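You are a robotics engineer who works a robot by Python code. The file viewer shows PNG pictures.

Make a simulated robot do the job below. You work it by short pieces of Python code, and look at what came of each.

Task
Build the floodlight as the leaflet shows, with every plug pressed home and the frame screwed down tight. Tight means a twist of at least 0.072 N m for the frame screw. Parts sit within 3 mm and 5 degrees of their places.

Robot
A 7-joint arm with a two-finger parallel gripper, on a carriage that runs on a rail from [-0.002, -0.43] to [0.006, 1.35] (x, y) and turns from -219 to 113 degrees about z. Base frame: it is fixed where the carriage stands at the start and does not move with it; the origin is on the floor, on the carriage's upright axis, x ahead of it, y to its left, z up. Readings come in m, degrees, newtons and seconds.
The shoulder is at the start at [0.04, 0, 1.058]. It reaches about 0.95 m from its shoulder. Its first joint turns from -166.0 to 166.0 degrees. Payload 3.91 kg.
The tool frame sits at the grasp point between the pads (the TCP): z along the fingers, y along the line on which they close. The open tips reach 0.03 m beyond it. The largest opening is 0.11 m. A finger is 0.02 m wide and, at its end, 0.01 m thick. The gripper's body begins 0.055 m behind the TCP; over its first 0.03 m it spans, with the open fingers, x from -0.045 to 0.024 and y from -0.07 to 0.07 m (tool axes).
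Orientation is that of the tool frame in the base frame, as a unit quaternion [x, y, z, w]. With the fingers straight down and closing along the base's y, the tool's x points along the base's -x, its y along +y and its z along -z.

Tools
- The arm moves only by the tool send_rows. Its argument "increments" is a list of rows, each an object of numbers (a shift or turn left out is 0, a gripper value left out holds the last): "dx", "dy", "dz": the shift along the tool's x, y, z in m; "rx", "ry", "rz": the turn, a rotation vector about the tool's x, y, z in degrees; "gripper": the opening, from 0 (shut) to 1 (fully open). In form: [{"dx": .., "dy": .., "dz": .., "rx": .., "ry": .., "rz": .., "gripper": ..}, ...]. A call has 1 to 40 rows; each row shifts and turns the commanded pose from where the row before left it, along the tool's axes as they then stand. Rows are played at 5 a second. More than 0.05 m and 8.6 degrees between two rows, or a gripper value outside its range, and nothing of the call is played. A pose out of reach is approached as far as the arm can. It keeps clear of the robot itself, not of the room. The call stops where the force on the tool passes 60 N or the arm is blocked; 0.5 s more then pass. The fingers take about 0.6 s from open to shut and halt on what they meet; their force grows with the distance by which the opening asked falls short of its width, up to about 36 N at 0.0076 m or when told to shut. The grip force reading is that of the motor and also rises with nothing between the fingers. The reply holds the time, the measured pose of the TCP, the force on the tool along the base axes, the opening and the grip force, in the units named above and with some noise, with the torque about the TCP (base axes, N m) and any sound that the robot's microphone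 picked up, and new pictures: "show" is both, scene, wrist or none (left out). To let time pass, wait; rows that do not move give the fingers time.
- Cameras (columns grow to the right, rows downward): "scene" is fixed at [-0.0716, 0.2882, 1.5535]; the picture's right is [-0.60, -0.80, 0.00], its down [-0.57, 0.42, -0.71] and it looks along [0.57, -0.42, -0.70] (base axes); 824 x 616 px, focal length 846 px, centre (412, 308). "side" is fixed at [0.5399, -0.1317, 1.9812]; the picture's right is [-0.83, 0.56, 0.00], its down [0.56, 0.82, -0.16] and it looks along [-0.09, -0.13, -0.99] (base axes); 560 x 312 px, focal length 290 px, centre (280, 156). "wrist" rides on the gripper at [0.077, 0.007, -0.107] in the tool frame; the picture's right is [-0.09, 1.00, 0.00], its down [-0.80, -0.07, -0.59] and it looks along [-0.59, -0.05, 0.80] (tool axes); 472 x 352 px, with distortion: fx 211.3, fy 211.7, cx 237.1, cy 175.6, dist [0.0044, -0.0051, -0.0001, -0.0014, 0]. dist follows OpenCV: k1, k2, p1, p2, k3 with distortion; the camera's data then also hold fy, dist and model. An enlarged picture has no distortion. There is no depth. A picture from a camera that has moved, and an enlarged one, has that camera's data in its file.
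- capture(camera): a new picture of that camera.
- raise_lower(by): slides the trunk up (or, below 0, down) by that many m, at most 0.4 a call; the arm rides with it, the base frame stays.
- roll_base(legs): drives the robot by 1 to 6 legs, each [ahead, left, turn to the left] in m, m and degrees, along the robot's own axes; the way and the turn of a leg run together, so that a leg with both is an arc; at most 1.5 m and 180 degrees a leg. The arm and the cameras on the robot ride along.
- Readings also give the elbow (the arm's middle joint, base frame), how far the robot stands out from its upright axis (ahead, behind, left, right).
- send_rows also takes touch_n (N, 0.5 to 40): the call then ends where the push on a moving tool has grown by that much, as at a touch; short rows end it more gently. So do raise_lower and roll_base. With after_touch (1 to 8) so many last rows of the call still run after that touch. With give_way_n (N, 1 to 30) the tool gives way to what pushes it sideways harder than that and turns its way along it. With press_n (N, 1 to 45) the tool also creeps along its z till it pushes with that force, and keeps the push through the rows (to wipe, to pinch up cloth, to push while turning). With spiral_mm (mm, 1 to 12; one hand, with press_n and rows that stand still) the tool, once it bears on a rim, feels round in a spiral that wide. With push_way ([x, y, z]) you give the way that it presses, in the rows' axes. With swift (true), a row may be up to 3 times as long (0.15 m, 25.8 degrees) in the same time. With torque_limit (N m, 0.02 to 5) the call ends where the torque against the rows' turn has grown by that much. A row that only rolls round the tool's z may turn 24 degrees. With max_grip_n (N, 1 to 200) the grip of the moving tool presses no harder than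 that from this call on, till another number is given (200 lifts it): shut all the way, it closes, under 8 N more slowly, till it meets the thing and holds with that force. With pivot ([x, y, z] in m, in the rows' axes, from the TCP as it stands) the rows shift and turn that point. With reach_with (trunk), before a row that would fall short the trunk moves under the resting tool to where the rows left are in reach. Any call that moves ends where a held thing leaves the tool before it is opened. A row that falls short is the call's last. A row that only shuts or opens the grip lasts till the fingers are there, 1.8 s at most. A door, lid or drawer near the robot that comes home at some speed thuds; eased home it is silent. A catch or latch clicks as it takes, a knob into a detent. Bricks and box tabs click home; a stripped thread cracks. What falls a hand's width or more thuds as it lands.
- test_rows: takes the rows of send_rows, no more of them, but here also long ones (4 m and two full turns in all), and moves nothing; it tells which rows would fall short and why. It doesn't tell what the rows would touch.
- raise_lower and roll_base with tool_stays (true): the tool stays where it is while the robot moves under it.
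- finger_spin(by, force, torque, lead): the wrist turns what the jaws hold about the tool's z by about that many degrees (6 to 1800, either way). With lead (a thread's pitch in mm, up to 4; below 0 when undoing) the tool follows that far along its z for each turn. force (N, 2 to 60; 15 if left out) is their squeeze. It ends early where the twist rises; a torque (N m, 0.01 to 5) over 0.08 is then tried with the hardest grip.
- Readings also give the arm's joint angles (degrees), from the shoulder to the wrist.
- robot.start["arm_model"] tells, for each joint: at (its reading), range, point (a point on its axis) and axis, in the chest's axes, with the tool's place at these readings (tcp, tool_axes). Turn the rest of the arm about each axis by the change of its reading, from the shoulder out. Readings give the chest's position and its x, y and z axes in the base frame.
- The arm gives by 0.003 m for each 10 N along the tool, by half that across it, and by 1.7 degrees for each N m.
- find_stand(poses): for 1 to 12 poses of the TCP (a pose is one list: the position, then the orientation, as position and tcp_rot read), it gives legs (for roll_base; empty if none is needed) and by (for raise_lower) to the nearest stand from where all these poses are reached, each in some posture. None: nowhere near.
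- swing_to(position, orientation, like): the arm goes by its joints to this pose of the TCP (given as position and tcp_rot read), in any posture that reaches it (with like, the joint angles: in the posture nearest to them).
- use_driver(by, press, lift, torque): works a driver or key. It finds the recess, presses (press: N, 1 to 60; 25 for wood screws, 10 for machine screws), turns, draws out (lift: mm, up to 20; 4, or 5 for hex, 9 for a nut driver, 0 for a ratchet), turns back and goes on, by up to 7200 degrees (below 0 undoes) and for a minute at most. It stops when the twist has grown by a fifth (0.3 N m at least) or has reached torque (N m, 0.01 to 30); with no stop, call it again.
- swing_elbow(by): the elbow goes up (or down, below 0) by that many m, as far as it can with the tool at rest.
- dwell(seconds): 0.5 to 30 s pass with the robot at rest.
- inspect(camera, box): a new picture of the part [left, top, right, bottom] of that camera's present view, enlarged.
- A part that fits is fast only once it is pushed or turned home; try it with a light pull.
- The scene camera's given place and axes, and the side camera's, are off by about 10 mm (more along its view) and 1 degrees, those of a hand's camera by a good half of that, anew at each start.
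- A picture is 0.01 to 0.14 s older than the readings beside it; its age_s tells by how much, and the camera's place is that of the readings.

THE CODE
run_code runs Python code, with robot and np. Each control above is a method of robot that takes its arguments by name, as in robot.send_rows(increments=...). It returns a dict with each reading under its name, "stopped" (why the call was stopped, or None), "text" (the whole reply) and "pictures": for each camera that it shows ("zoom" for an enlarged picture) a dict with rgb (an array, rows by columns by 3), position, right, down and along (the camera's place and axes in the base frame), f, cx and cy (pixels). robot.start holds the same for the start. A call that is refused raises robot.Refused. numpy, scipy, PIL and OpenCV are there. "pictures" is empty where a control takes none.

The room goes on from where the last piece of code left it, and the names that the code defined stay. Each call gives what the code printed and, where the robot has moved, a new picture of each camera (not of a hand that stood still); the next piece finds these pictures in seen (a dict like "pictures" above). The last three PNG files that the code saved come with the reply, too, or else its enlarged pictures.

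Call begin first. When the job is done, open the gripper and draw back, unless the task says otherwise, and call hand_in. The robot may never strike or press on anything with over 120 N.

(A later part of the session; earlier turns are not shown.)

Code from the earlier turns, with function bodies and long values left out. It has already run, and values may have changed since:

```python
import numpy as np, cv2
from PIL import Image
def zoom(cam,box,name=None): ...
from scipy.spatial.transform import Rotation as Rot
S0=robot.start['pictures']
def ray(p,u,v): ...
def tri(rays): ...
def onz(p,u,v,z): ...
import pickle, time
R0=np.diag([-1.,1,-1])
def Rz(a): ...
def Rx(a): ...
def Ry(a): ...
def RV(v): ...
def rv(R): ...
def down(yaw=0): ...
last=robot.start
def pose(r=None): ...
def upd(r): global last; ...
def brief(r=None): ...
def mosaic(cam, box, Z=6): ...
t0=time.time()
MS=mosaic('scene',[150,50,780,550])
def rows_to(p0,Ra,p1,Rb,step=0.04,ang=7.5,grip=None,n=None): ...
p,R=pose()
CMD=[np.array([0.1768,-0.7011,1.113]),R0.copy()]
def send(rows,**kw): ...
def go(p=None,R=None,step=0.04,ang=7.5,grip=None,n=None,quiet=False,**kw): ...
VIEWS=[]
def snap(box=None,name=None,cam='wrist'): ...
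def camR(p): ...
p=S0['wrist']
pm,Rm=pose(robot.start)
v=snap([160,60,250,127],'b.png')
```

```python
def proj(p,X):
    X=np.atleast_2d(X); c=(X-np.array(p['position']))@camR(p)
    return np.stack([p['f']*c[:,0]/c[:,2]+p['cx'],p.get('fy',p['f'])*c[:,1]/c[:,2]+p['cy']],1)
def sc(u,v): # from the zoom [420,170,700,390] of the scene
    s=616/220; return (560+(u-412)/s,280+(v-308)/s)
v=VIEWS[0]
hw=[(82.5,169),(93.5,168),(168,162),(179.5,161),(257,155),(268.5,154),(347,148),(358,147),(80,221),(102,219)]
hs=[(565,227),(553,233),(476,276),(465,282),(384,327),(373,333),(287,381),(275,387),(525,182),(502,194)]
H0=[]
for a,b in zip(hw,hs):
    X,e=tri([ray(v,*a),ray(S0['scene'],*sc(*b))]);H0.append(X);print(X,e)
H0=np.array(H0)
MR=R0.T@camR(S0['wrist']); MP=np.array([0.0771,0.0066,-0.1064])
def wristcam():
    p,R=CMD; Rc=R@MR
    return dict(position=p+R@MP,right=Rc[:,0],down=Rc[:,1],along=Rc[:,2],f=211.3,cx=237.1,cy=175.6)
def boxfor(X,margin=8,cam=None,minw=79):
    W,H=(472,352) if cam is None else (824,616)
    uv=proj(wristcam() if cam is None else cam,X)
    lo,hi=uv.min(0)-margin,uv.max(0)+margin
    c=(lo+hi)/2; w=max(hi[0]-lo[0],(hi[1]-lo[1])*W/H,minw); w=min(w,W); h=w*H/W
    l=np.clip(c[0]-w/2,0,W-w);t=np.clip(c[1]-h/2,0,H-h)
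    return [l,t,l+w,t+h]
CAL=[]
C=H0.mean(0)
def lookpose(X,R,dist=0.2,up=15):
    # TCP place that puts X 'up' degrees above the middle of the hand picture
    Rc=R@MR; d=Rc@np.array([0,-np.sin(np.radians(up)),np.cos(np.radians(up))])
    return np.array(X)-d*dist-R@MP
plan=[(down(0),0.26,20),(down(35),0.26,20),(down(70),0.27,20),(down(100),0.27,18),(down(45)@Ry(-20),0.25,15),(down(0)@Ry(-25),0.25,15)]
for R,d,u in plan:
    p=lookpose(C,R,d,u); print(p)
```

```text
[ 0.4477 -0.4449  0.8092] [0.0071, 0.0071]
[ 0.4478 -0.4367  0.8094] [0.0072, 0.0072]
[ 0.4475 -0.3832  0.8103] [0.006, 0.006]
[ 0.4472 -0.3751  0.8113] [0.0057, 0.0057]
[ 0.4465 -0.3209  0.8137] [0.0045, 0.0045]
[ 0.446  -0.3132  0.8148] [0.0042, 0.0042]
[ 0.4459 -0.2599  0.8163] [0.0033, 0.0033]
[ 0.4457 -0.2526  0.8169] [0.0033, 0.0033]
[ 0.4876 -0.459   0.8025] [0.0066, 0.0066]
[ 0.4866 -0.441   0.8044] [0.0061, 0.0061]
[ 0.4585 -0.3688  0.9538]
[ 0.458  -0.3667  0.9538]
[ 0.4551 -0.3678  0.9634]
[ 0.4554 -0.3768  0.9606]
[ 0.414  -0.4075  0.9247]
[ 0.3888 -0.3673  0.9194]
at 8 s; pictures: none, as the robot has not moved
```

```python
plan=[(down(0),0.26,20),(down(0)@Ry(25),0.26,15),(down(40)@Ry(10),0.26,18),(down(90),0.27,18),(down(90)@Ry(20),0.26,10),(down(135),0.28,15),(down(60)@Ry(-10),0.28,12),(down(0)@Rx(15),0.27,20),(down(-40)@Ry(10),0.26,18),(down(-90),0.27,18),(down(-90)@Ry(20),0.26,10),(down(-130),0.28,15),(down(-50)@Ry(-10),0.28,12),(down(0)@Rx(-15),0.27,20)]
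for R,d,u in plan:
    p=lookpose(C,R,d,u)
    if p[2]<0.93: print('low',p); continue
    go(p,R); upd(robot.dwell(seconds=0.5))
    CAL.append(snap(boxfor(H0,10)))
    if last['stopped']: break
def sheet(vs,name,cols=4,scale=1):
    ims=[v['rgb'] if isinstance(v,dict) else v for v in vs]
    h=max(i.shape[0] for i in ims);w=max(i.shape[1] for i in ims)
    rows=(len(ims)+cols-1)//cols
    o=np.zeros((rows*h,cols*w,3),np.uint8)
    for k,i in enumerate(ims): o[k//cols*h:k//cols*h+i.shape[0],k%cols*w:k%cols*w+i.shape[1]]=i
    if scale!=1:o=cv2.resize(o,None,fx=scale,fy=scale,interpolation=cv2.INTER_AREA if scale<1 else cv2.INTER_CUBIC)
    Image.fromarray(o).save(name)
sheet(CAL,'a.png',4,0.8)
```

```text
t 8.9 p [ 0.4594 -0.3689  0.9548] rv [0. 0. 0.] F [0.1, 0.8, -0.4] M [-0.01, -0.01, 0.01] w 0.1099 gf 0.2 q [1.0, 19.3, -9.8, 119.6, 4.9, 41.5, -14.0] stop None {}
   err mm [ 0.9 -0.1  1. ] deg [0. 0. 0.]
t 10.7 p [ 0.497  -0.3657  0.942 ] rv [ 0.   24.96  0.  ] F [0.1, -0.2, -0.1] M [0.0, -0.02, -0.01] w 0.1099 gf 0.0 q [-0.1, 37.0, -9.9, 95.6, 2.1, 72.7, -10.2] stop None {}
   err mm [0.9 1.2 0.8] deg [ 0.   -0.04  0.  ]
t 12.7 p [ 0.47   -0.3558  0.9491] rv [-3.4   9.37 40.04] F [-0.1, 0.0, -0.5] M [-0.05, 0.04, 0.01] w 0.1099 gf 0.2 q [2.2, 23.8, -2.7, 113.7, -7.6, 49.8, -39.5] stop None {}
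   err mm [ 0.6 -0.1 -0.7] deg [ 0.17 -0.17  0.14]
t 15.1 p [ 0.4548 -0.3766  0.9593] rv [-0.13  0.   90.24] F [-0.4, -0.1, 0.0] M [-0.03, -0.02, -0.01] w 0.1099 gf 0.0 q [19.4, 18.4, 10.1, 120.1, -4.7, 41.8, -96.6] stop None {}
   err mm [ 0.8  0.1 -1.3] deg [-0.08 -0.08  0.24]
t 16.6 p [ 0.4516 -0.3616  0.9426] rv [-15.61  15.86  89.16] F [1.0, 0.7, 0.6] M [0.01, -0.04, -0.01] w 0.1099 gf 0.0 q [-0.3, 20.5, 0.8, 122.9, -31.4, 41.6, -64.4] stop None {}
   err mm [ 0.3 -0.1 -0.1] deg [-0.04  0.19  0.13]
t 18.9 p [ 0.4711 -0.3871  0.9643] rv [ -0.15  -0.15 135.18] F [0.6, 0.0, 0.1] M [0.03, -0.03, 0.04] w 0.1099 gf 0.0 q [28.3, 20.9, 19.5, 116.2, -9.7, 44.4, -138.1] stop None {}
   err mm [ 0.3  0.9 -0.7] deg [ 0.06 -0.15  0.18]
t 22.0 p [ 0.4204 -0.4214  0.9506] rv [ 5.29 -9.25 59.97] F [-0.2, -0.9, 1.2] M [-0.01, 0.0, 0.06] w 0.1099 gf 0.0 q [30.8, 16.4, 8.8, 125.7, 12.7, 37.4, -92.6] stop None {}
   err mm [0.4 0.6 0.2] deg [ 0.12 -0.14  0.13]
t 24.8 p [ 0.4562 -0.3304  0.9589] rv [-14.93   0.11  -0.11] F [-1.0, 0.2, -0.1] M [-0.02, 0.02, 0.0] w 0.1099 gf 0.1 q [-15.4, 19.0, -14.2, 121.2, -15.5, 42.0, 13.7] stop None {}
   err mm [ 0.5 -1.3  0.7] deg [ 0.07  0.1  -0.13]
t 27.0 p [ 0.4707 -0.3809  0.9496] rv [  3.4    9.6  -39.82] F [-0.7, 0.0, -0.6] M [0.0, 0.01, 0.0] w 0.1099 gf 0.1 q [1.2, 25.7, -14.3, 111.3, 13.0, 53.6, 16.6] stop None {}
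   err mm [ 0.5 -0.2 -0.2] deg [-0.08  0.04  0.08]
t 29.2 p [ 0.4552 -0.3592  0.9601] rv [ -0.    -0.13 -90.08] F [0.0, 0.0, 0.1] M [0.01, -0.03, 0.0] w 0.1099 gf 0.0 q [-14.9, 19.6, -26.9, 120.4, 12.9, 42.5, 70.0] stop None {}
   err mm [-0.5  1.4 -0.5] deg [-0.08 -0.08 -0.08]
t 31.0 p [ 0.4599 -0.3772  0.9417] rv [ 15.85  15.73 -88.99] F [-0.6, 0.5, -0.1] M [-0.02, -0.03, -0.02] w 0.1099 gf 0.1 q [3.9, 25.0, -18.4, 116.9, 34.1, 52.3, 44.5] stop None {}
   err mm [ 1.6 -1.3 -1. ] deg [ 0.12 -0.08 -0.01]
t 33.2 p [ 0.4739 -0.3502  0.9644] rv [  -0.29   -0.   -129.84] F [0.6, -0.4, -0.3] M [-0.02, 0.02, -0.03] w 0.1099 gf 0.0 q [-22.4, 22.8, -34.6, 116.7, 17.7, 45.9, 107.2] stop None {}
   err mm [ 1.2  0.8 -0.6] deg [-0.1   0.21  0.16]
t 36.2 p [ 0.4179 -0.3177  0.951 ] rv [ -4.38  -9.23 -49.61] F [-0.8, 0.1, 0.3] M [0.0, 0.0, 0.01] w 0.1099 gf 0.0 q [-22.3, 12.7, -22.7, 132.4, -5.6, 29.7, 54.8] stop None {}
   err mm [ 1.3 -0.   0.6] deg [0.02 0.13 0.26]
t 38.8 p [ 0.456  -0.4075  0.9583] rv [15.06  0.23 -0.11] F [0.1, 0.3, 0.4] M [0.0, 0.02, 0.01] w 0.1099 gf 0.1 q [17.2, 22.2, -4.6, 115.3, 20.5, 50.5, -35.7] stop None {}
   err mm [0.3 0.5 0.1] deg [ 0.06  0.24 -0.08]
at 39 s; pictures: scene, wrist, side, a.png
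```

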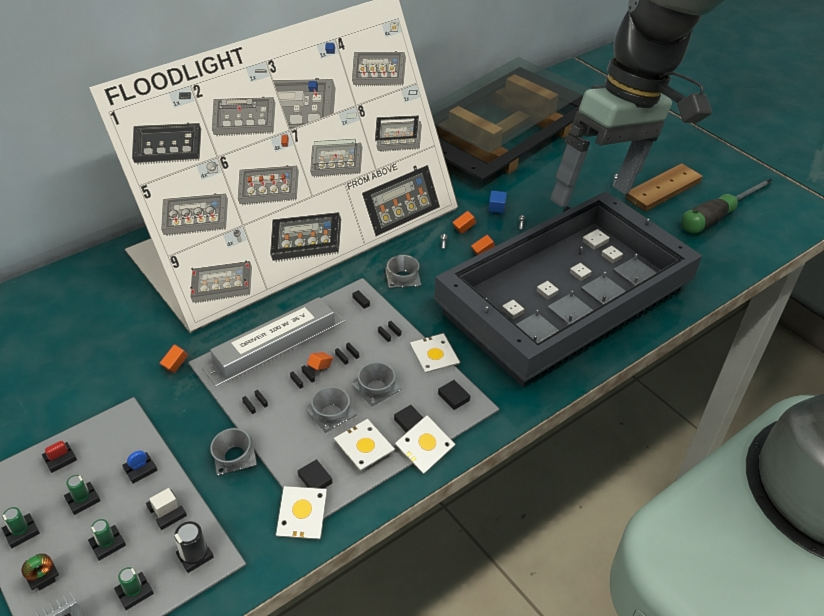

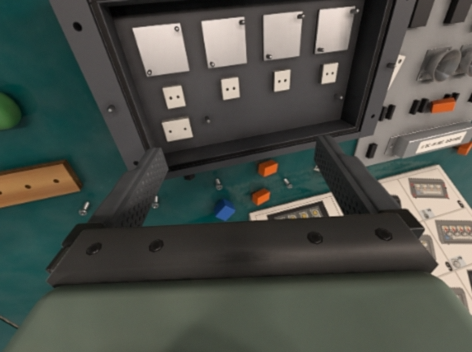

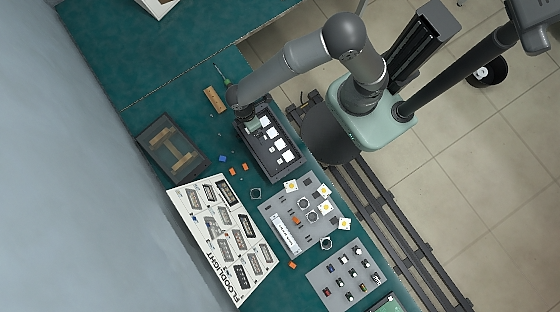

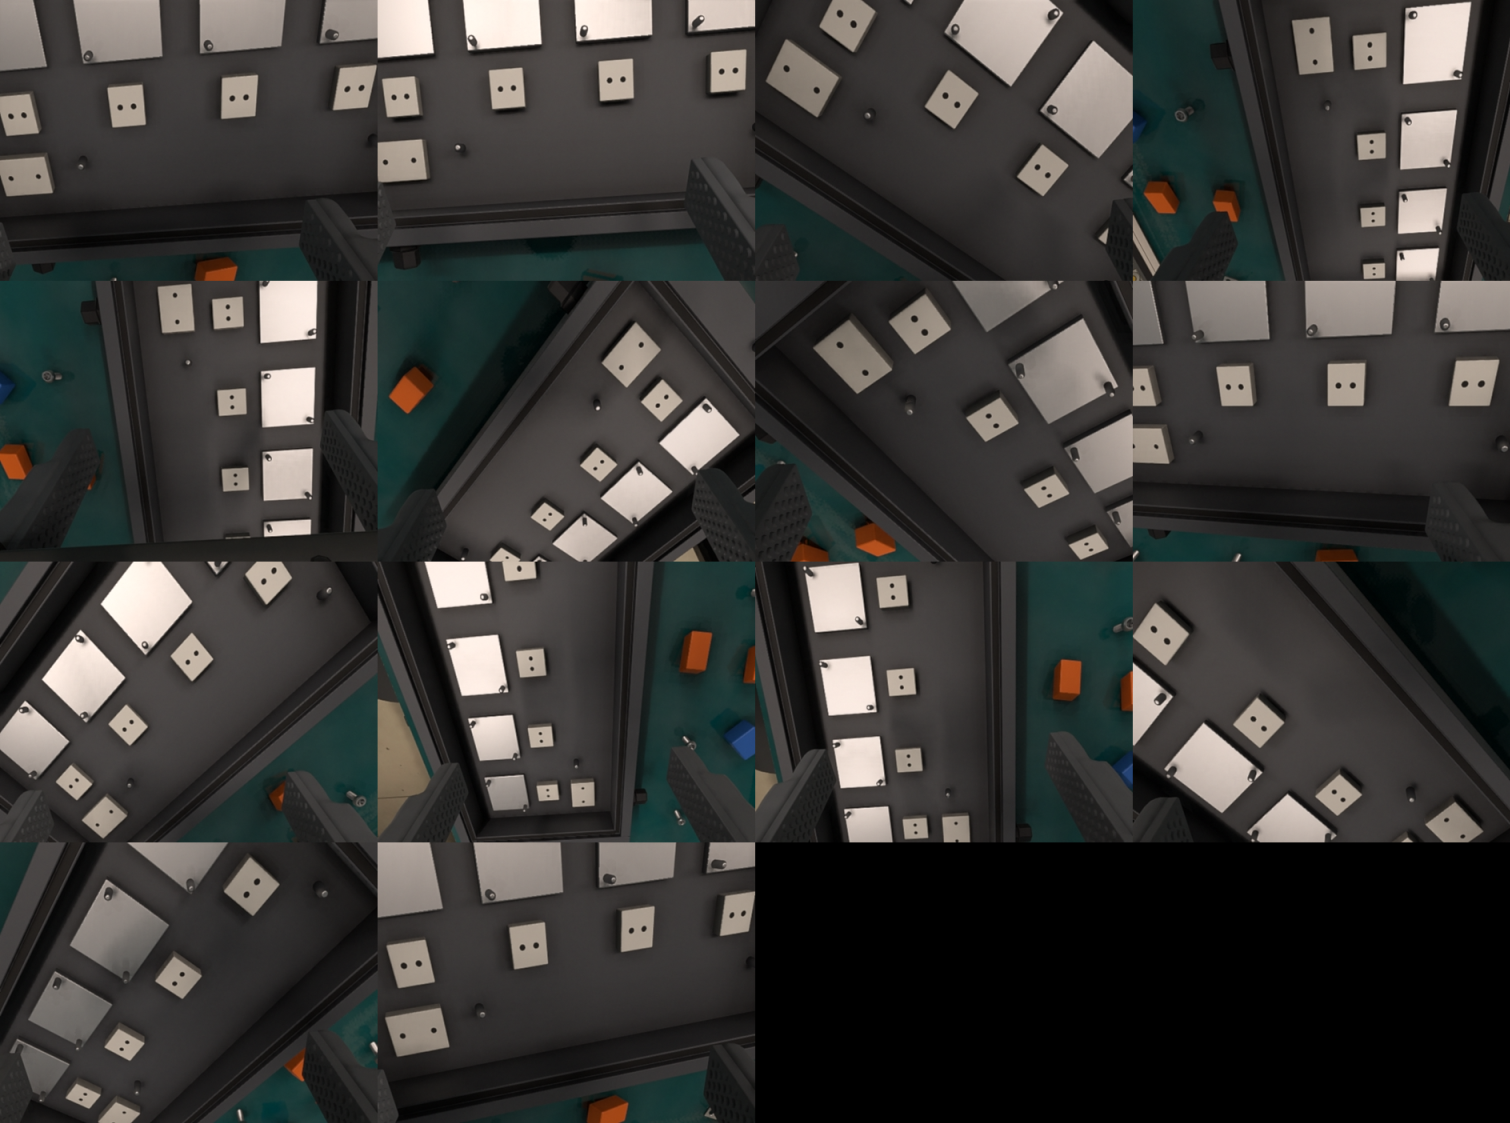

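```python
from scipy.optimize import least_squares
from scipy import ndimage as ndi
def findholes(rgb,thr=115,amin=4,amax=3000):
    g=rgb.astype(float).mean(2)
    b=g>thr
    lab,n=ndi.label(b); out=[]
    for k,sl in enumerate(ndi.find_objects(lab)):
        m=lab[sl]==k+1
        if m.sum()<150: continue
        h=ndi.binary_fill_holes(m)&~m
        hl,hn=ndi.label(h); pts=[]
        bg=np.median(g[sl][m])
        for j in range(hn):
            mm=hl==j+1
            if not amin<=mm.sum()<=amax: continue
            md=ndi.binary_dilation(mm,iterations=1)
            w=np.clip((bg-g[sl])/(bg-g[sl][mm].min()),0,1)*md
            yy,xx=np.mgrid[:m.shape[0],:m.shape[1]]
            pts.append(((w*xx).sum()/w.sum()+sl[1].start,(w*yy).sum()/w.sum()+sl[0].start))
        if len(pts)==2: out.append(np.array(pts))
    return out
OBS=[]
for vi,v in enumerate(CAL):
    uv=proj(v,H0)
    for pr in findholes(v['rgb']):
        c=pr.mean(0); d=[np.linalg.norm(uv[2*k:2*k+2].mean(0)-c) for k in range(5)]; k=int(np.argmin(d))
        L=np.linalg.norm(pr[1]-pr[0])/np.linalg.norm(uv[2*k+1]-uv[2*k])
        if d[k]>35 or not 0.7<L<1.3: continue
        if (pr[1]-pr[0])@(uv[2*k+1]-uv[2*k])<0: pr=pr[::-1]
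        OBS+= [(vi,2*k,pr[0]),(vi,2*k+1,pr[1])]
print(len(OBS))
def corr(v,x):
    R=camR(v); p=np.array(v['position'])+R@x[:3]; R=R@RV(x[3:6])
    o=dict(v); o.update(position=p,right=R[:,0],down=R[:,1],along=R[:,2]); return o
def res(x):
    X=x[6:36].reshape(-1,3); vs=[corr(v,x[:6]) for v in CAL]
    return np.concatenate([proj(vs[vi],X[k])[0]-uv for vi,k,uv in OBS])
s=least_squares(res,np.r_[np.zeros(6),H0.ravel()],loss='soft_l1',x_scale=np.r_[[1e-3]*3,[.1]*3,[1e-3]*30])
print(s.x[:6],np.sqrt((s.fun**2).mean()));print(s.x[6:].reshape(-1,3))
rr=s.fun.reshape(-1,2)
for vi in range(len(CAL)):
    idx=[i for i,o in enumerate(OBS) if o[0]==vi]
    v=CAL[vi];pc,Rc=v['cmd']
    print(vi,len(idx),rr[idx].mean(0).round(2),rr[idx].std(0).round(2),round(v['f']),(Rc.T@(v['position']-pc)*1000).round(1),rv(camR(v)@(Rc@MR).T).round(2))
```

```text
96
[-0.0034 -0.003   0.0004 -0.1301  0.4363  0.2013] 0.8302598245024143
[[ 0.4343 -0.4419  0.8353]
 [ 0.4344 -0.435   0.8354]
 [ 0.4348 -0.3841  0.8363]
 [ 0.4349 -0.3772  0.8364]
 [ 0.4354 -0.3265  0.8367]
 [ 0.4355 -0.3196  0.8367]
 [ 0.436  -0.269   0.8371]
 [ 0.4361 -0.2621  0.8371]
 [ 0.4679 -0.4515  0.8355]
 [ 0.4682 -0.4356  0.8354]]
0 10 [-0.12 -0.13] [0.24 0.41] 514 [  76.3    6.5 -107.9] [-0.04 -0.03 -0.  ]
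1 6 [0.33 0.82] [0.11 0.24] 524 [  76.4    7.4 -106.4] [-0.09  0.08 -0.08]
2 8 [-0.69  1.2 ] [0.15 0.07] 556 [  77.2    5.6 -105.3] [ 0.24  0.03 -0.04]
3 8 [1.5  0.93] [0.11 0.31] 398 [  78.     5.1 -105.7] [-0.06 -0.05  0.02]
4 8 [-0.47 -1.19] [0.41 0.27] 400 [  75.7    6.6 -105.3] [ 0.11  0.07 -0.04]
5 2 [ 0.21 -0.58] [0.01 0.01] 445 [  78.6    6.4 -106.9] [ 0.06 -0.05 -0.16]
6 4 [-0.69  0.49] [0.39 0.25] 606 [  77.8    6.3 -106.3] [ 0.25 -0.15  0.23]
7 6 [ 0.26 -1.09] [0.16 0.11] 537 [  76.1    5.8 -106.6] [ 0.21 -0.08 -0.14]
8 10 [-1.3   0.02] [0.32 0.18] 413 [  75.8    8.4 -107.1] [ 0.09  0.02 -0.01]
9 8 [0.08 1.24] [0.09 0.68] 360 [  78.8    6.8 -105.3] [-0.07 -0.15  0.05]
10 8 [ 0.6  -0.19] [0.53 0.56] 379 [  76.9    8.3 -105.6] [-0.09 -0.05 -0.06]
code13:45: RuntimeWarning: Mean of empty slice.
  print(vi,len(idx),rr[idx].mean(0).round(2),rr[idx].std(0).round(2),round(v['f']),(Rc.T@(v['position']-pc)*1000).round(1),rv(camR(v)@(Rc@MR).T).round(2))
numpy/_core/_methods.py:136: RuntimeWarning: invalid value encountered in divide
  ret = um.true_divide(
numpy/_core/_methods.py:222: RuntimeWarning: Degrees of freedom <= 0 for slice
  ret = _var(a, axis=axis, dtype=dtype, out=out, ddof=ddof,
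numpy/_core/_methods.py:180: RuntimeWarning: invalid value encountered in divide
  arrmean = um.true_divide(arrmean, div, out=arrmean,
numpy/_core/_methods.py:211: RuntimeWarning: invalid value encountered in divide
  ret = um.true_divide(
11 0 [nan nan] [nan nan] 588 [  79.2    9.  -105.9] [-0.08  0.41  0.24]
12 8 [ 0.19 -0.35] [0.21 0.52] 488 [  75.6    9.  -107.1] [ 0.11  0.18 -0.06]
13 10 [ 0.48 -0.79] [0.4  0.15] 555 [  75.     8.  -107.5] [ 0.01  0.32 -0.28]
at 39 s; pictures: none, as the robot has not moved
```

```python
AM=robot.start['arm_model']
def fk(q,chest=None,dq=np.zeros(7)):
    p=np.array(AM['tcp'],float);R=np.array(AM['tool_axes'],float).T
    U,_,Vt=np.linalg.svd(R);R=U@Vt
    for i in range(6,-1,-1):
        a=np.array(AM['axis'][i]);a=a/np.linalg.norm(a);o=np.array(AM['point'][i])
        Q=RV(a*(q[i]+dq[i]-AM['at'][i]));p=o+Q@(p-o);R=Q@R
    return p+(0 if chest is None else chest),R
def camfrom(v,pR):
    p,R=pR;Rc=R@MR;o=dict(v);o.update(position=p+R@MP,right=Rc[:,0],down=Rc[:,1],along=Rc[:,2]);return o
def toolfrom(v):
    R=camR(v)@MR.T; return np.array(v['position'])-R@MP,R
for name,f in [('given',lambda v:v),('meas',lambda v:camfrom(v,v['meas'])),('cmd',lambda v:camfrom(v,v['cmd'])),('fk',lambda v:camfrom(v,fk(v['q'],v['chest'])))]:
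    VV=[f(v) for v in CAL]
    def res(x):
        X=x[6:36].reshape(-1,3); vs=[corr(v,x[:6]) for v in VV]
        return np.concatenate([proj(vs[vi],X[k])[0]-uv for vi,k,uv in OBS])
    s2=least_squares(res,s.x,x_scale=np.r_[[1e-3]*3,[.1]*3,[1e-3]*30])
    print(name,s2.x[:6],np.sqrt((s2.fun**2).mean()),s2.x[6:9],s2.x[27:30])
for v in CAL:
    a=toolfrom(v)[0];b=v['meas'][0];c=v['cmd'][0];d=fk(v['q'],v['chest'])[0]
    print(((a-c)*1e3).round(1),((b-c)*1e3).round(1),((d-c)*1e3).round(1),v['chest'])
```

```text
given [-0.0034 -0.0031  0.001  -0.1145  0.4229  0.2052] 0.8242309742804662 [ 0.4344 -0.4417  0.8353] [ 0.4362 -0.2623  0.8371]
meas [-0.0003 -0.0031  0.0035  0.1235 -0.3879  0.7744] 1.1112575106551055 [ 0.4329 -0.4408  0.8348] [ 0.4374 -0.2631  0.8363]
cmd [-0.004  -0.0019 -0.0016  0.0677  0.957  -0.8571] 0.8897210344134547 [ 0.4344 -0.4432  0.8353] [ 0.4324 -0.2613  0.8361]
fk [ 0.0005 -0.0022 -0.0018  0.0048 -0.2441 -0.2545] 0.7474361290872108 [ 0.4334 -0.442   0.8359] [ 0.4348 -0.2603  0.8366]
[ 0.8 -0.2  1.5] [ 0.8 -0.1  1.3] [0.6 0.4 2.1] [-0.001  -0.2982  1.0587]
[ 0.4  0.6 -0.3] [1.  1.  0.5] [0.5 1.  0.5] [-0.001  -0.2982  1.0587]
[ 0.3 -0.5 -1. ] [ 0.6 -0.  -0.8] [ 0.5  0.3 -0.7] [-0.0011 -0.2982  1.0588]
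[ 1.6 -1.  -0.7] [ 0.9 -0.2 -1.3] [ 0.2  0.7 -1. ] [-0.001  -0.2982  1.0588]
[-0.2  1.1 -1.4] [-0.2  0.4 -0.1] [ 0.4  0.9 -0.4] [-0.001  -0.2982  1.0587]
[ 1.5 -0.7  0.5] [ 0.4  0.9 -1. ] [ 1.1  0.2 -0.2] [-0.001  -0.2982  1.0588]
[-0.1 -0.2  0.3] [0.4 0.5 0.2] [0.1 1.4 0.6] [-0.001  -0.2982  1.0587]
[ 1.  -0.6  0.3] [ 0.4 -1.5  0.7] [ 0.7 -0.5  0.5] [-0.001  -0.2982  1.0586]
[2.2 0.6 0.3] [ 0.5 -0.3 -0.2] [0.4 0.2 0.6] [-0.001  -0.2982  1.0586]
[ 0.5  1.5 -1. ] [-0.6  1.2 -0.5] [-0.7  1.5  0. ] [-0.001  -0.2982  1.0586]
[ 1.7 -0.1 -0.8] [ 1.6 -1.2 -1. ] [0.8 0.2 0.5] [-0.001  -0.2982  1.0586]
[ 2.7 -0.4 -0.1] [ 1.2  0.8 -0.8] [1.2 1.  0.6] [-0.001  -0.2982  1.0586]
[2.3 0.6 0.6] [ 1.7 -0.   0.8] [0.8 1.  0.4] [-0.001  -0.2982  1.0586]
[1.6 0.8 1. ] [ 0.3  0.2 -0.1] [0.7 0.8 0.7] [-0.001  -0.2982  1.0586]
at 39 s; pictures: none, as the robot has not moved
```

```python
def avgpose(L,w=None):
    w=np.ones(len(L)) if w is None else np.array(w,float)
    p=sum(a[0]*b for a,b in zip(L,w))/w.sum()
    return p,Rot.from_matrix([a[1] for a in L]).mean(weights=w).as_matrix()
MP=np.array([0.0773,0.0068,-0.1066])
D=np.array([v['meas'][1].T@(v['position']-v['meas'][0]) for v in CAL]);print(D.mean(0),D.std(0))
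D=np.array([rv(MR.T@v['meas'][1].T@camR(v)) for v in CAL]);print(D.mean(0),D.std(0))
D=np.array([v['meas'][0]-v['cmd'][0] for v in CAL]);print(D.mean(0),D.std(0))
D=np.array([v['meas'][0]-fk(v['q'],v['chest'])[0] for v in CAL]);print(D.mean(0),D.std(0))
D=np.array([rv(v['meas'][1]@fk(v['q'],v['chest'])[1].T) for v in CAL]);print(D.mean(0),D.std(0))
D=np.array([rv(v['meas'][1]@v['cmd'][1].T) for v in CAL]);print(D.mean(0),D.std(0))
def best(v): return avgpose([toolfrom(v),v['meas'],fk(v['q'],v['chest'])],[1,1,2])
HE=np.array([-0.002,-0.0025,0,0,0.2,0]); H1=s.x[6:].reshape(-1,3)
def match(v,thrs=(115,95,135,80)):
    vv=corr(camfrom(v,best(v)),HE); uv=proj(vv,H1); got={}
    for thr in thrs:
      for pr in findholes(v['rgb'],thr):
        c=pr.mean(0); d=[np.linalg.norm(uv[2*k:2*k+2].mean(0)-c) for k in range(5)]; k=int(np.argmin(d))
        L=np.linalg.norm(pr[1]-pr[0])/np.linalg.norm(uv[2*k+1]-uv[2*k])
        if d[k]>12 or not 0.8<L<1.2 or k in got: continue
        if (pr[1]-pr[0])@(uv[2*k+1]-uv[2*k])<0: pr=pr[::-1]
        got[k]=pr
    return [(2*k+j,got[k][j]) for k in got for j in (0,1)]
CAL2=CAL+VIEWS[:2]
OBS=[(vi,k,uv) for vi,v in enumerate(CAL2) for k,uv in match(v)];print(len(OBS))
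def ba(views,obs,X0,HE0,sp=0.00045,sr=0.06,spx=0.15):
    B=[best(v) for v in views];n=len(views);m=len(X0)
    def unpack(x):
        d=x[6+3*m:].reshape(-1,6)
        return [corr(camfrom(v,(b[0]+e[:3],RV(e[3:])@b[1])),x[:6]) for v,b,e in zip(views,B,d)],x[6:6+3*m].reshape(-1,3),d
    by=[([k for i,k,_ in obs if i==vi],np.array([u for i,_,u in obs if i==vi])) for vi in range(n)]
    def res(x):
        vs,X,d=unpack(x)
        return np.concatenate([((proj(vs[i],X[ks])-us)/spx).ravel() for i,(ks,us) in enumerate(by) if len(ks)]+[(d[:,:3]/sp).ravel(),(d[:,3:]/sr).ravel()])
    s=least_squares(res,np.r_[HE0,X0.ravel(),np.zeros(6*n)],loss='soft_l1',f_scale=2,x_scale=np.r_[[1e-3]*3,[.1]*3,[1e-3]*3*m,([1e-3]*3+[.1]*3)*n])
    cov=np.linalg.inv(s.jac.T@s.jac)
    vs,X,d=unpack(s.x)
    print('HE',s.x[:6],'sd',np.sqrt(np.diag(cov))[:6]);print('px rms',np.sqrt((s.fun[:2*len(obs)]**2).mean())*spx,'dev',d.std(0))
    return s.x[:6],X,vs
HE,H1,vs=ba(CAL2,OBS,H1,HE);print(H1)
```

```text
[ 0.0773  0.0072 -0.1065] [0.0009 0.0008 0.0007]
[-0.0354 -0.0296  0.0327] [0.0834 0.0753 0.0737]
[ 0.0006  0.0001 -0.0002] [0.0006 0.0008 0.0008]
[ 0.0001 -0.0005 -0.0005] [0.0005 0.0005 0.0006]
[-0.0122 -0.0095 -0.0294] [0.0715 0.0681 0.0762]
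[0.0351 0.0265 0.0193] [0.0949 0.1403 0.1488]
138
HE [-0.0011 -0.0022  0.0002  0.0783  0.0475 -0.2979] sd [0.0004 0.0005 0.0012 0.0468 0.1125 0.1599]
px rms 0.023132500087985643 dev [0.0002 0.0003 0.0002 0.0116 0.0098 0.0292]
[[ 0.4341 -0.4419  0.836 ]
 [ 0.4341 -0.4349  0.836 ]
 [ 0.4344 -0.384   0.836 ]
 [ 0.4344 -0.377   0.836 ]
 [ 0.4347 -0.3262  0.836 ]
 [ 0.4347 -0.3192  0.836 ]
 [ 0.435  -0.2683  0.836 ]
 [ 0.435  -0.2613  0.836 ]
 [ 0.4679 -0.4516  0.8361]
 [ 0.468  -0.4356  0.836 ]]
at 39 s; pictures: none, as the robot has not moved
```

```python
CALV=vs
SC0={k:v for k,v in S0['scene'].items() if k!='rgb'}
hp=findholes(MS['rgb'],140,amin=30)
hp=[h for h in hp if 2000<h[0,0]<2900 and 1000<h[0,1]<1700]
uv=proj(MS,H1);print(uv);print(hp)
```

```text
[[2877.2212 1158.4353]
 [2854.7256 1170.8869]
 [2687.302  1263.52  ]
 [2663.7957 1276.563 ]
 [2488.6872 1373.4373]
 [2464.0786 1387.077 ]
 [2280.6687 1488.592 ]
 [2254.8995 1502.8465]
 [2793.8806 1061.7339]
 [2742.8636 1089.1306]]
[array([[2702.1651, 1108.7208],
       [2651.5676, 1135.8206]]), array([[2785.6995, 1206.2042],
       [2763.4117, 1218.4861]]), array([[2597.2045, 1310.5149],
       [2573.808 , 1323.422 ]]), array([[2399.3899, 1419.891 ],
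       [2374.9658, 1433.4532]]), array([[2191.8493, 1534.7994],
       [2166.0741, 1549.0571]])]
at 39 s; pictures: none, as the robot has not moved
```

```python
SOBS=[(H1[i],u) for i,u in zip([8,9,0,1,2,3,4,5,6,7],np.vstack(hp))]
def fitscene(x0=np.zeros(6),spx=0.3):
    X=np.array([a for a,b in SOBS]);U=np.array([b for a,b in SOBS])
    s=least_squares(lambda x:np.r_[((proj(corr(MS,x),X)-U)/spx).ravel(),x[:3]/np.array([.01,.01,.015]),x[3:]/1.0],x0,x_scale=[1e-3]*3+[.1]*3,loss='soft_l1',f_scale=3)
    print(s.x,np.sqrt(np.diag(np.linalg.inv(s.jac.T@s.jac))),(s.fun[:-6].reshape(-1,2)*spx).round(1).tolist()); return s.x
SE=fitscene()
SCN=corr(SC0,SE)
for n,u in [('leaf bl',(190,331)),('leaf br',(457,207)),('edge',(400,515)),('edge2',(820,255)),('wall',(50,268)),('wall2',(570,57)),('seam',(820,224))]:
    print(n,onz(SCN,*u,0.80))
# leaflet top-left: same y as its bottom-left
b=onz(SCN,190,331,0.80);o,d=ray(SCN,90,88);print('leaf top',o+d*(b[1]-o[1])/d[1])
for n,u,z in [('hc1',(527,358),.865),('hc2',(437,276),.865),('hc3',(606,191),.865),('hc4',(700,251),.865),('frame',(598,101),.825),('frame2',(487,179),.825),('blue',(498,196),.825),('or1',(464,219),.815),('or2',(483,243),.815),('or3',(320,358),.82),('or4',(174,356),.815),('drv',(274,328),.825),('sd',(692,220),.815),('sdtip',(771,181),.805)]:
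    print(n,onz(SCN,*u,z))
```

```text
[-0.0062 -0.0022  0.0084  0.3712  1.3917 -0.234 ] [0.0018 0.0017 0.0019 0.1045 0.1096 0.0667] [[0.1, 0.0], [0.0, 0.1], [0.0, -0.1], [-0.0, 0.0], [-0.1, -0.0], [-0.0, 0.0], [0.1, -0.0], [-0.0, 0.0], [-0.0, 0.0], [0.0, -0.0]]
leaf bl [0.6639 0.0549 0.8   ]
leaf br [ 0.6615 -0.367   0.8   ]
edge [0.3049 0.0037 0.8   ]
edge2 [ 0.2858 -0.702   0.8   ]
wall [0.8758 0.149  0.8   ]
wall2 [ 0.8833 -0.8191  0.8   ]
seam [ 0.3255 -0.7622  0.8   ]
leaf top [0.808  0.0549 1.0639]
hc1 [ 0.3468 -0.2005  0.865 ]
hc2 [ 0.509  -0.2044  0.865 ]
hc3 [ 0.507  -0.4962  0.865 ]
hc4 [ 0.3503 -0.4996  0.865 ]
frame [ 0.7191 -0.7137  0.825 ]
frame2 [ 0.6627 -0.4227  0.825 ]
blue [ 0.6227 -0.4084  0.825 ]
or1 [ 0.6204 -0.3444  0.815 ]
or2 [ 0.5656 -0.3318  0.815 ]
or3 [ 0.5166 -0.0392  0.82  ]
or4 [0.6238 0.093  0.815 ]
drv [ 0.5853 -0.0194  0.825 ]
sd [ 0.4302 -0.6018  0.815 ]
sdtip [ 0.4274 -0.7862  0.805 ]
at 39 s; pictures: none, as the robot has not moved
```

```python
def wmos(box=(0,0,472,225),Z=4,cam='wrist'):
    W,H,f0,cx0,cy0={'scene':(824,616,846.2,412,308),'wrist':(472,352,211.3,237.1,175.6)}[cam]
    tw,th=W/Z,H/Z; l,t,r_,b=box
    nx=max(1,int(np.ceil((r_-l-tw)/(tw*0.95)-1e-6))+1);ny=max(1,int(np.ceil((b-t-th)/(th*0.95)-1e-6))+1)
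    out=None
    for y0 in np.linspace(t,max(t,b-th),ny):
        for x0 in np.linspace(l,max(l,r_-tw),nx):
            x0=float(np.clip(x0,0,W-tw));y0=float(np.clip(y0,0,H-th))
            p=robot.inspect(camera=cam,box=[x0,y0,x0+tw,y0+th])['pictures']['zoom']
            if out is None:
                out=dict(p); out['rgb']=np.zeros((int((b-t)*Z),int((r_-l)*Z),3),np.uint8); out.update(f=f0*Z,cx=(cx0-l)*Z,cy=(cy0-t)*Z); ref=None
            s=out['f']/p['f']
            M=np.array([[s,0,out['cx']-s*p['cx']],[0,s,out['cy']-s*p['cy']]])
            sz=out['rgb'].shape[1::-1]
            w=cv2.warpAffine(p['rgb'],M,sz,flags=cv2.INTER_CUBIC,borderMode=cv2.BORDER_REPLICATE); m=cv2.warpAffine(np.full(p['rgb'].shape[:2],255,np.uint8),M,sz)==255
            if ref is not None:
                ov=m&ref
                if ov.sum()>200:
                    a=out['rgb'][ov].astype(float).mean(1);c=w[ov].astype(float).mean(1);k=(a>15)&(a<235)&(c>15)&(c<235)
                    if k.sum()>100: w=np.clip(w*np.median(a[k]/c[k]),0,255).astype(np.uint8)
                m2=m&~ref; ref|=m
            else: ref=m.copy(); m2=m
            out['rgb'][m2]=w[m2]
    out['cam']=cam; out['meas']=pose(); out['cmd']=(CMD[0].copy(),CMD[1].copy()); out['q']=np.array(last['joint angles']); out['chest']=np.array(last['chest position'])
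    out['id']=len(VIEWS); VIEWS.append(out)
    return fix(out)
def fix(v):
    if v['cam']=='scene': o=corr(v,SE)
    else:
        b=best(v); o=corr(camfrom(v,b),HE); o['tool']=b
    o['raw']=v; return o
def withpose(v,b):
    o=corr(camfrom(v['raw'],b),HE); o['tool']=b; o['raw']=v['raw']; return o
def pnp(v,Xs,Us,sp=0.0005,sr=0.07,spx=0.2,verbose=True):
    b=best(v['raw']);Xs=np.array(Xs);Us=np.array(Us)
    f=lambda e:withpose(v,(b[0]+e[:3],RV(e[3:])@b[1]))
    s=least_squares(lambda e:np.r_[((proj(f(e),Xs)-Us)/spx).ravel(),e[:3]/sp,e[3:]/sr],np.zeros(6),x_scale=[1e-3]*3+[.1]*3,loss='soft_l1',f_scale=2)
    if verbose: print('pnp n',len(Xs),'dev mm',(s.x[:3]*1e3).round(2),'deg',s.x[3:].round(2),'rms px',round(float(np.sqrt((s.fun[:-6]**2).mean())*spx),2))
    return f(s.x)
def locate(v,verbose=True):
    uv=proj(v,H1);got={}
    for thr in (115,95,135,80,160):
      for pr in findholes(v['rgb'],thr):
        c=pr.mean(0); d=[np.linalg.norm(uv[2*k:2*k+2].mean(0)-c) for k in range(5)]; k=int(np.argmin(d))
        Lp=np.linalg.norm(uv[2*k+1]-uv[2*k]);L=np.linalg.norm(pr[1]-pr[0])/Lp
        if d[k]>0.025*v['f'] or not 0.9<L<1.1 or k in got: continue
        if (pr[1]-pr[0])@(uv[2*k+1]-uv[2*k])<0: pr=pr[::-1]
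        got[k]=pr
    if not got: print('no sockets'); return v
    return pnp(v,[H1[2*k+j] for k in got for j in (0,1)],[got[k][j] for k in got for j in (0,1)],verbose=verbose)
def save(v,name,gamma=1):
    a=v['rgb'] if isinstance(v,dict) else v
    if gamma!=1: a=(255*(a/255.)**gamma).astype(np.uint8)
    Image.fromarray(a).save(name)
HC=np.array([0.43,-0.352,0.85])
R=down(0)@Ry(20); go(lookpose(HC,R,0.23,15),R); upd(robot.dwell(seconds=0.5))
t0=time.time();A1=locate(wmos((40,0,440,225),4));print(time.time()-t0);save(A1,'a.png',0.7)
```

```text
t 40.6 p [ 0.4616 -0.3506  0.9527] rv [-0.23 19.92 -0.12] F [-0.2, 0.0, -0.4] M [0.01, 0.0, 0.01] w 0.1099 gf 0.0 q [-0.9, 28.6, -8.7, 106.9, 1.5, 64.7, -8.3] stop None {}
   err mm [ 1.   0.9 -0.5] deg [-0.25 -0.08 -0.07]
pnp n 8 dev mm [-0.12 -0.17  0.19] deg [ 0.01  0.01 -0.02] rms px 0.03
16.31087613105774
at 41 s; pictures: scene, wrist, side, a.png
```

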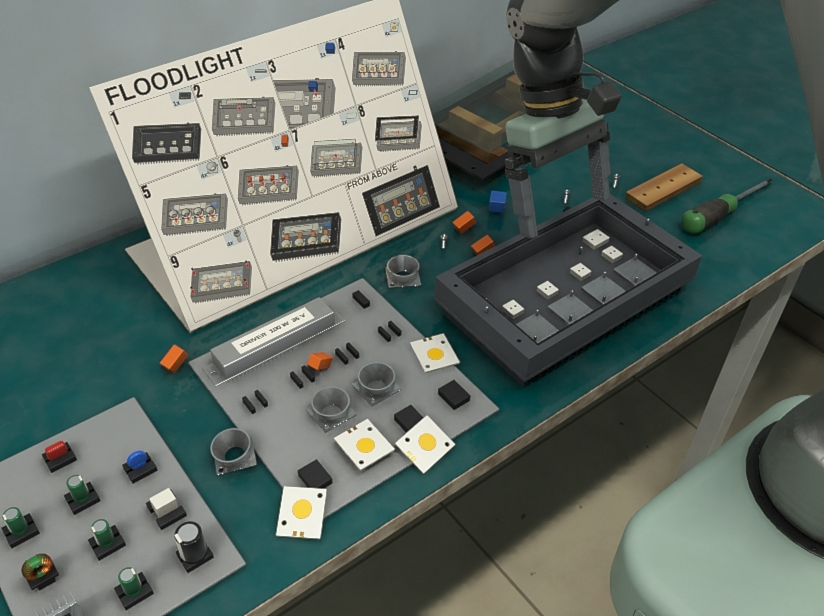

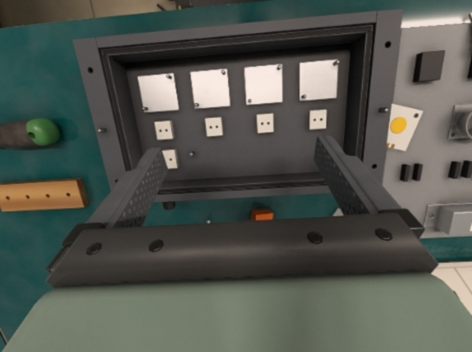

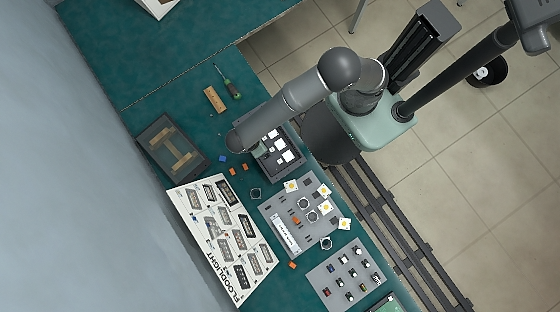

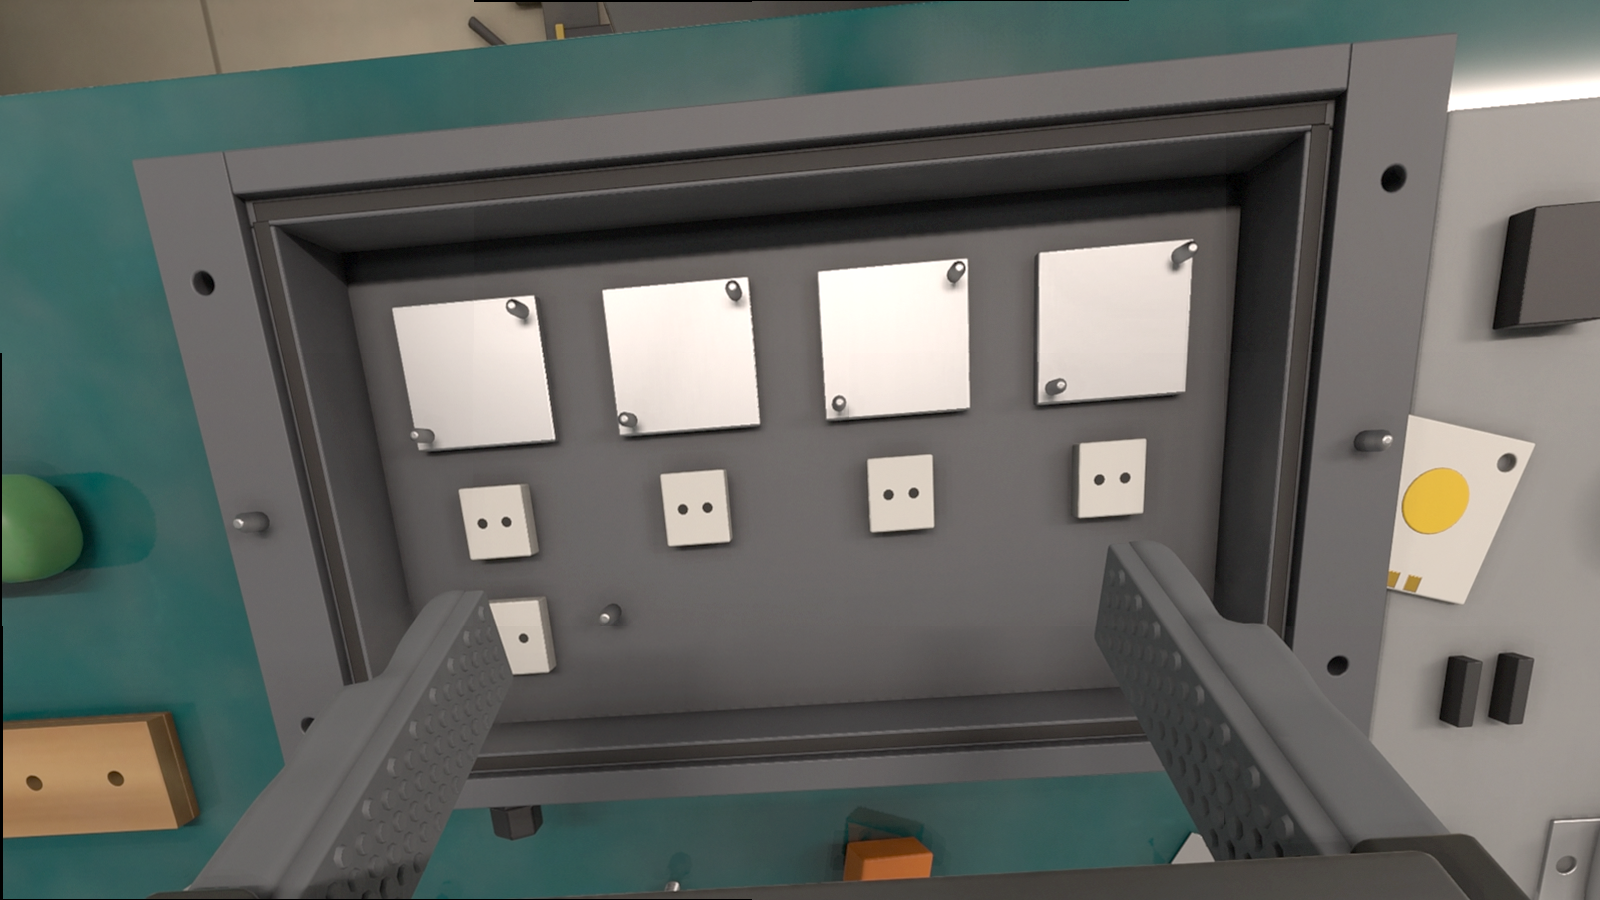

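```python
R=down(0)@Ry(0); go([0.44,-0.352,0.965],R); upd(robot.dwell(seconds=0.5))
A2=locate(wmos((40,0,440,225),4));save(A2,'a.png',0.7)
R=down(-90)@Ry(10); go([0.43,-0.42,0.95],R); upd(robot.dwell(seconds=0.5))
A3=locate(wmos((90,0,400,225),4));save(A3,'b.png',0.7)
```

```text
t 42.2 p [ 0.4392 -0.3533  0.9647] rv [-0.11  0.    0.  ] F [-0.2, 0.2, -0.2] M [-0.01, -0.04, 0.02] w 0.1099 gf 0.1 q [0.1, 15.6, -8.4, 123.0, 3.3, 41.6, -10.7] stop None {}
   err mm [-0.8 -1.3 -0.3] deg [-0.11  0.    0.  ]
pnp n 10 dev mm [ 0.01 -0.09 -0.18] deg [-0.02 -0.    0.01] rms px 0.03
t 45.9 p [ 0.428  -0.42    0.9503] rv [  7.51   8.28 -89.67] F [0.5, 0.0, 0.1] M [-0.01, -0.02, 0.01] w 0.1099 gf 0.1 q [1.7, 20.9, -23.4, 120.6, 23.6, 47.2, 48.5] stop None {}
   err mm [-2.   0.   0.3] deg [0.06 0.48 0.12]
pnp n 8 dev mm [ 0.24 -0.04  0.09] deg [-0.01 -0.01 -0.  ] rms px 0.03
at 46 s; pictures: scene, wrist, side, a.png, b.png
```

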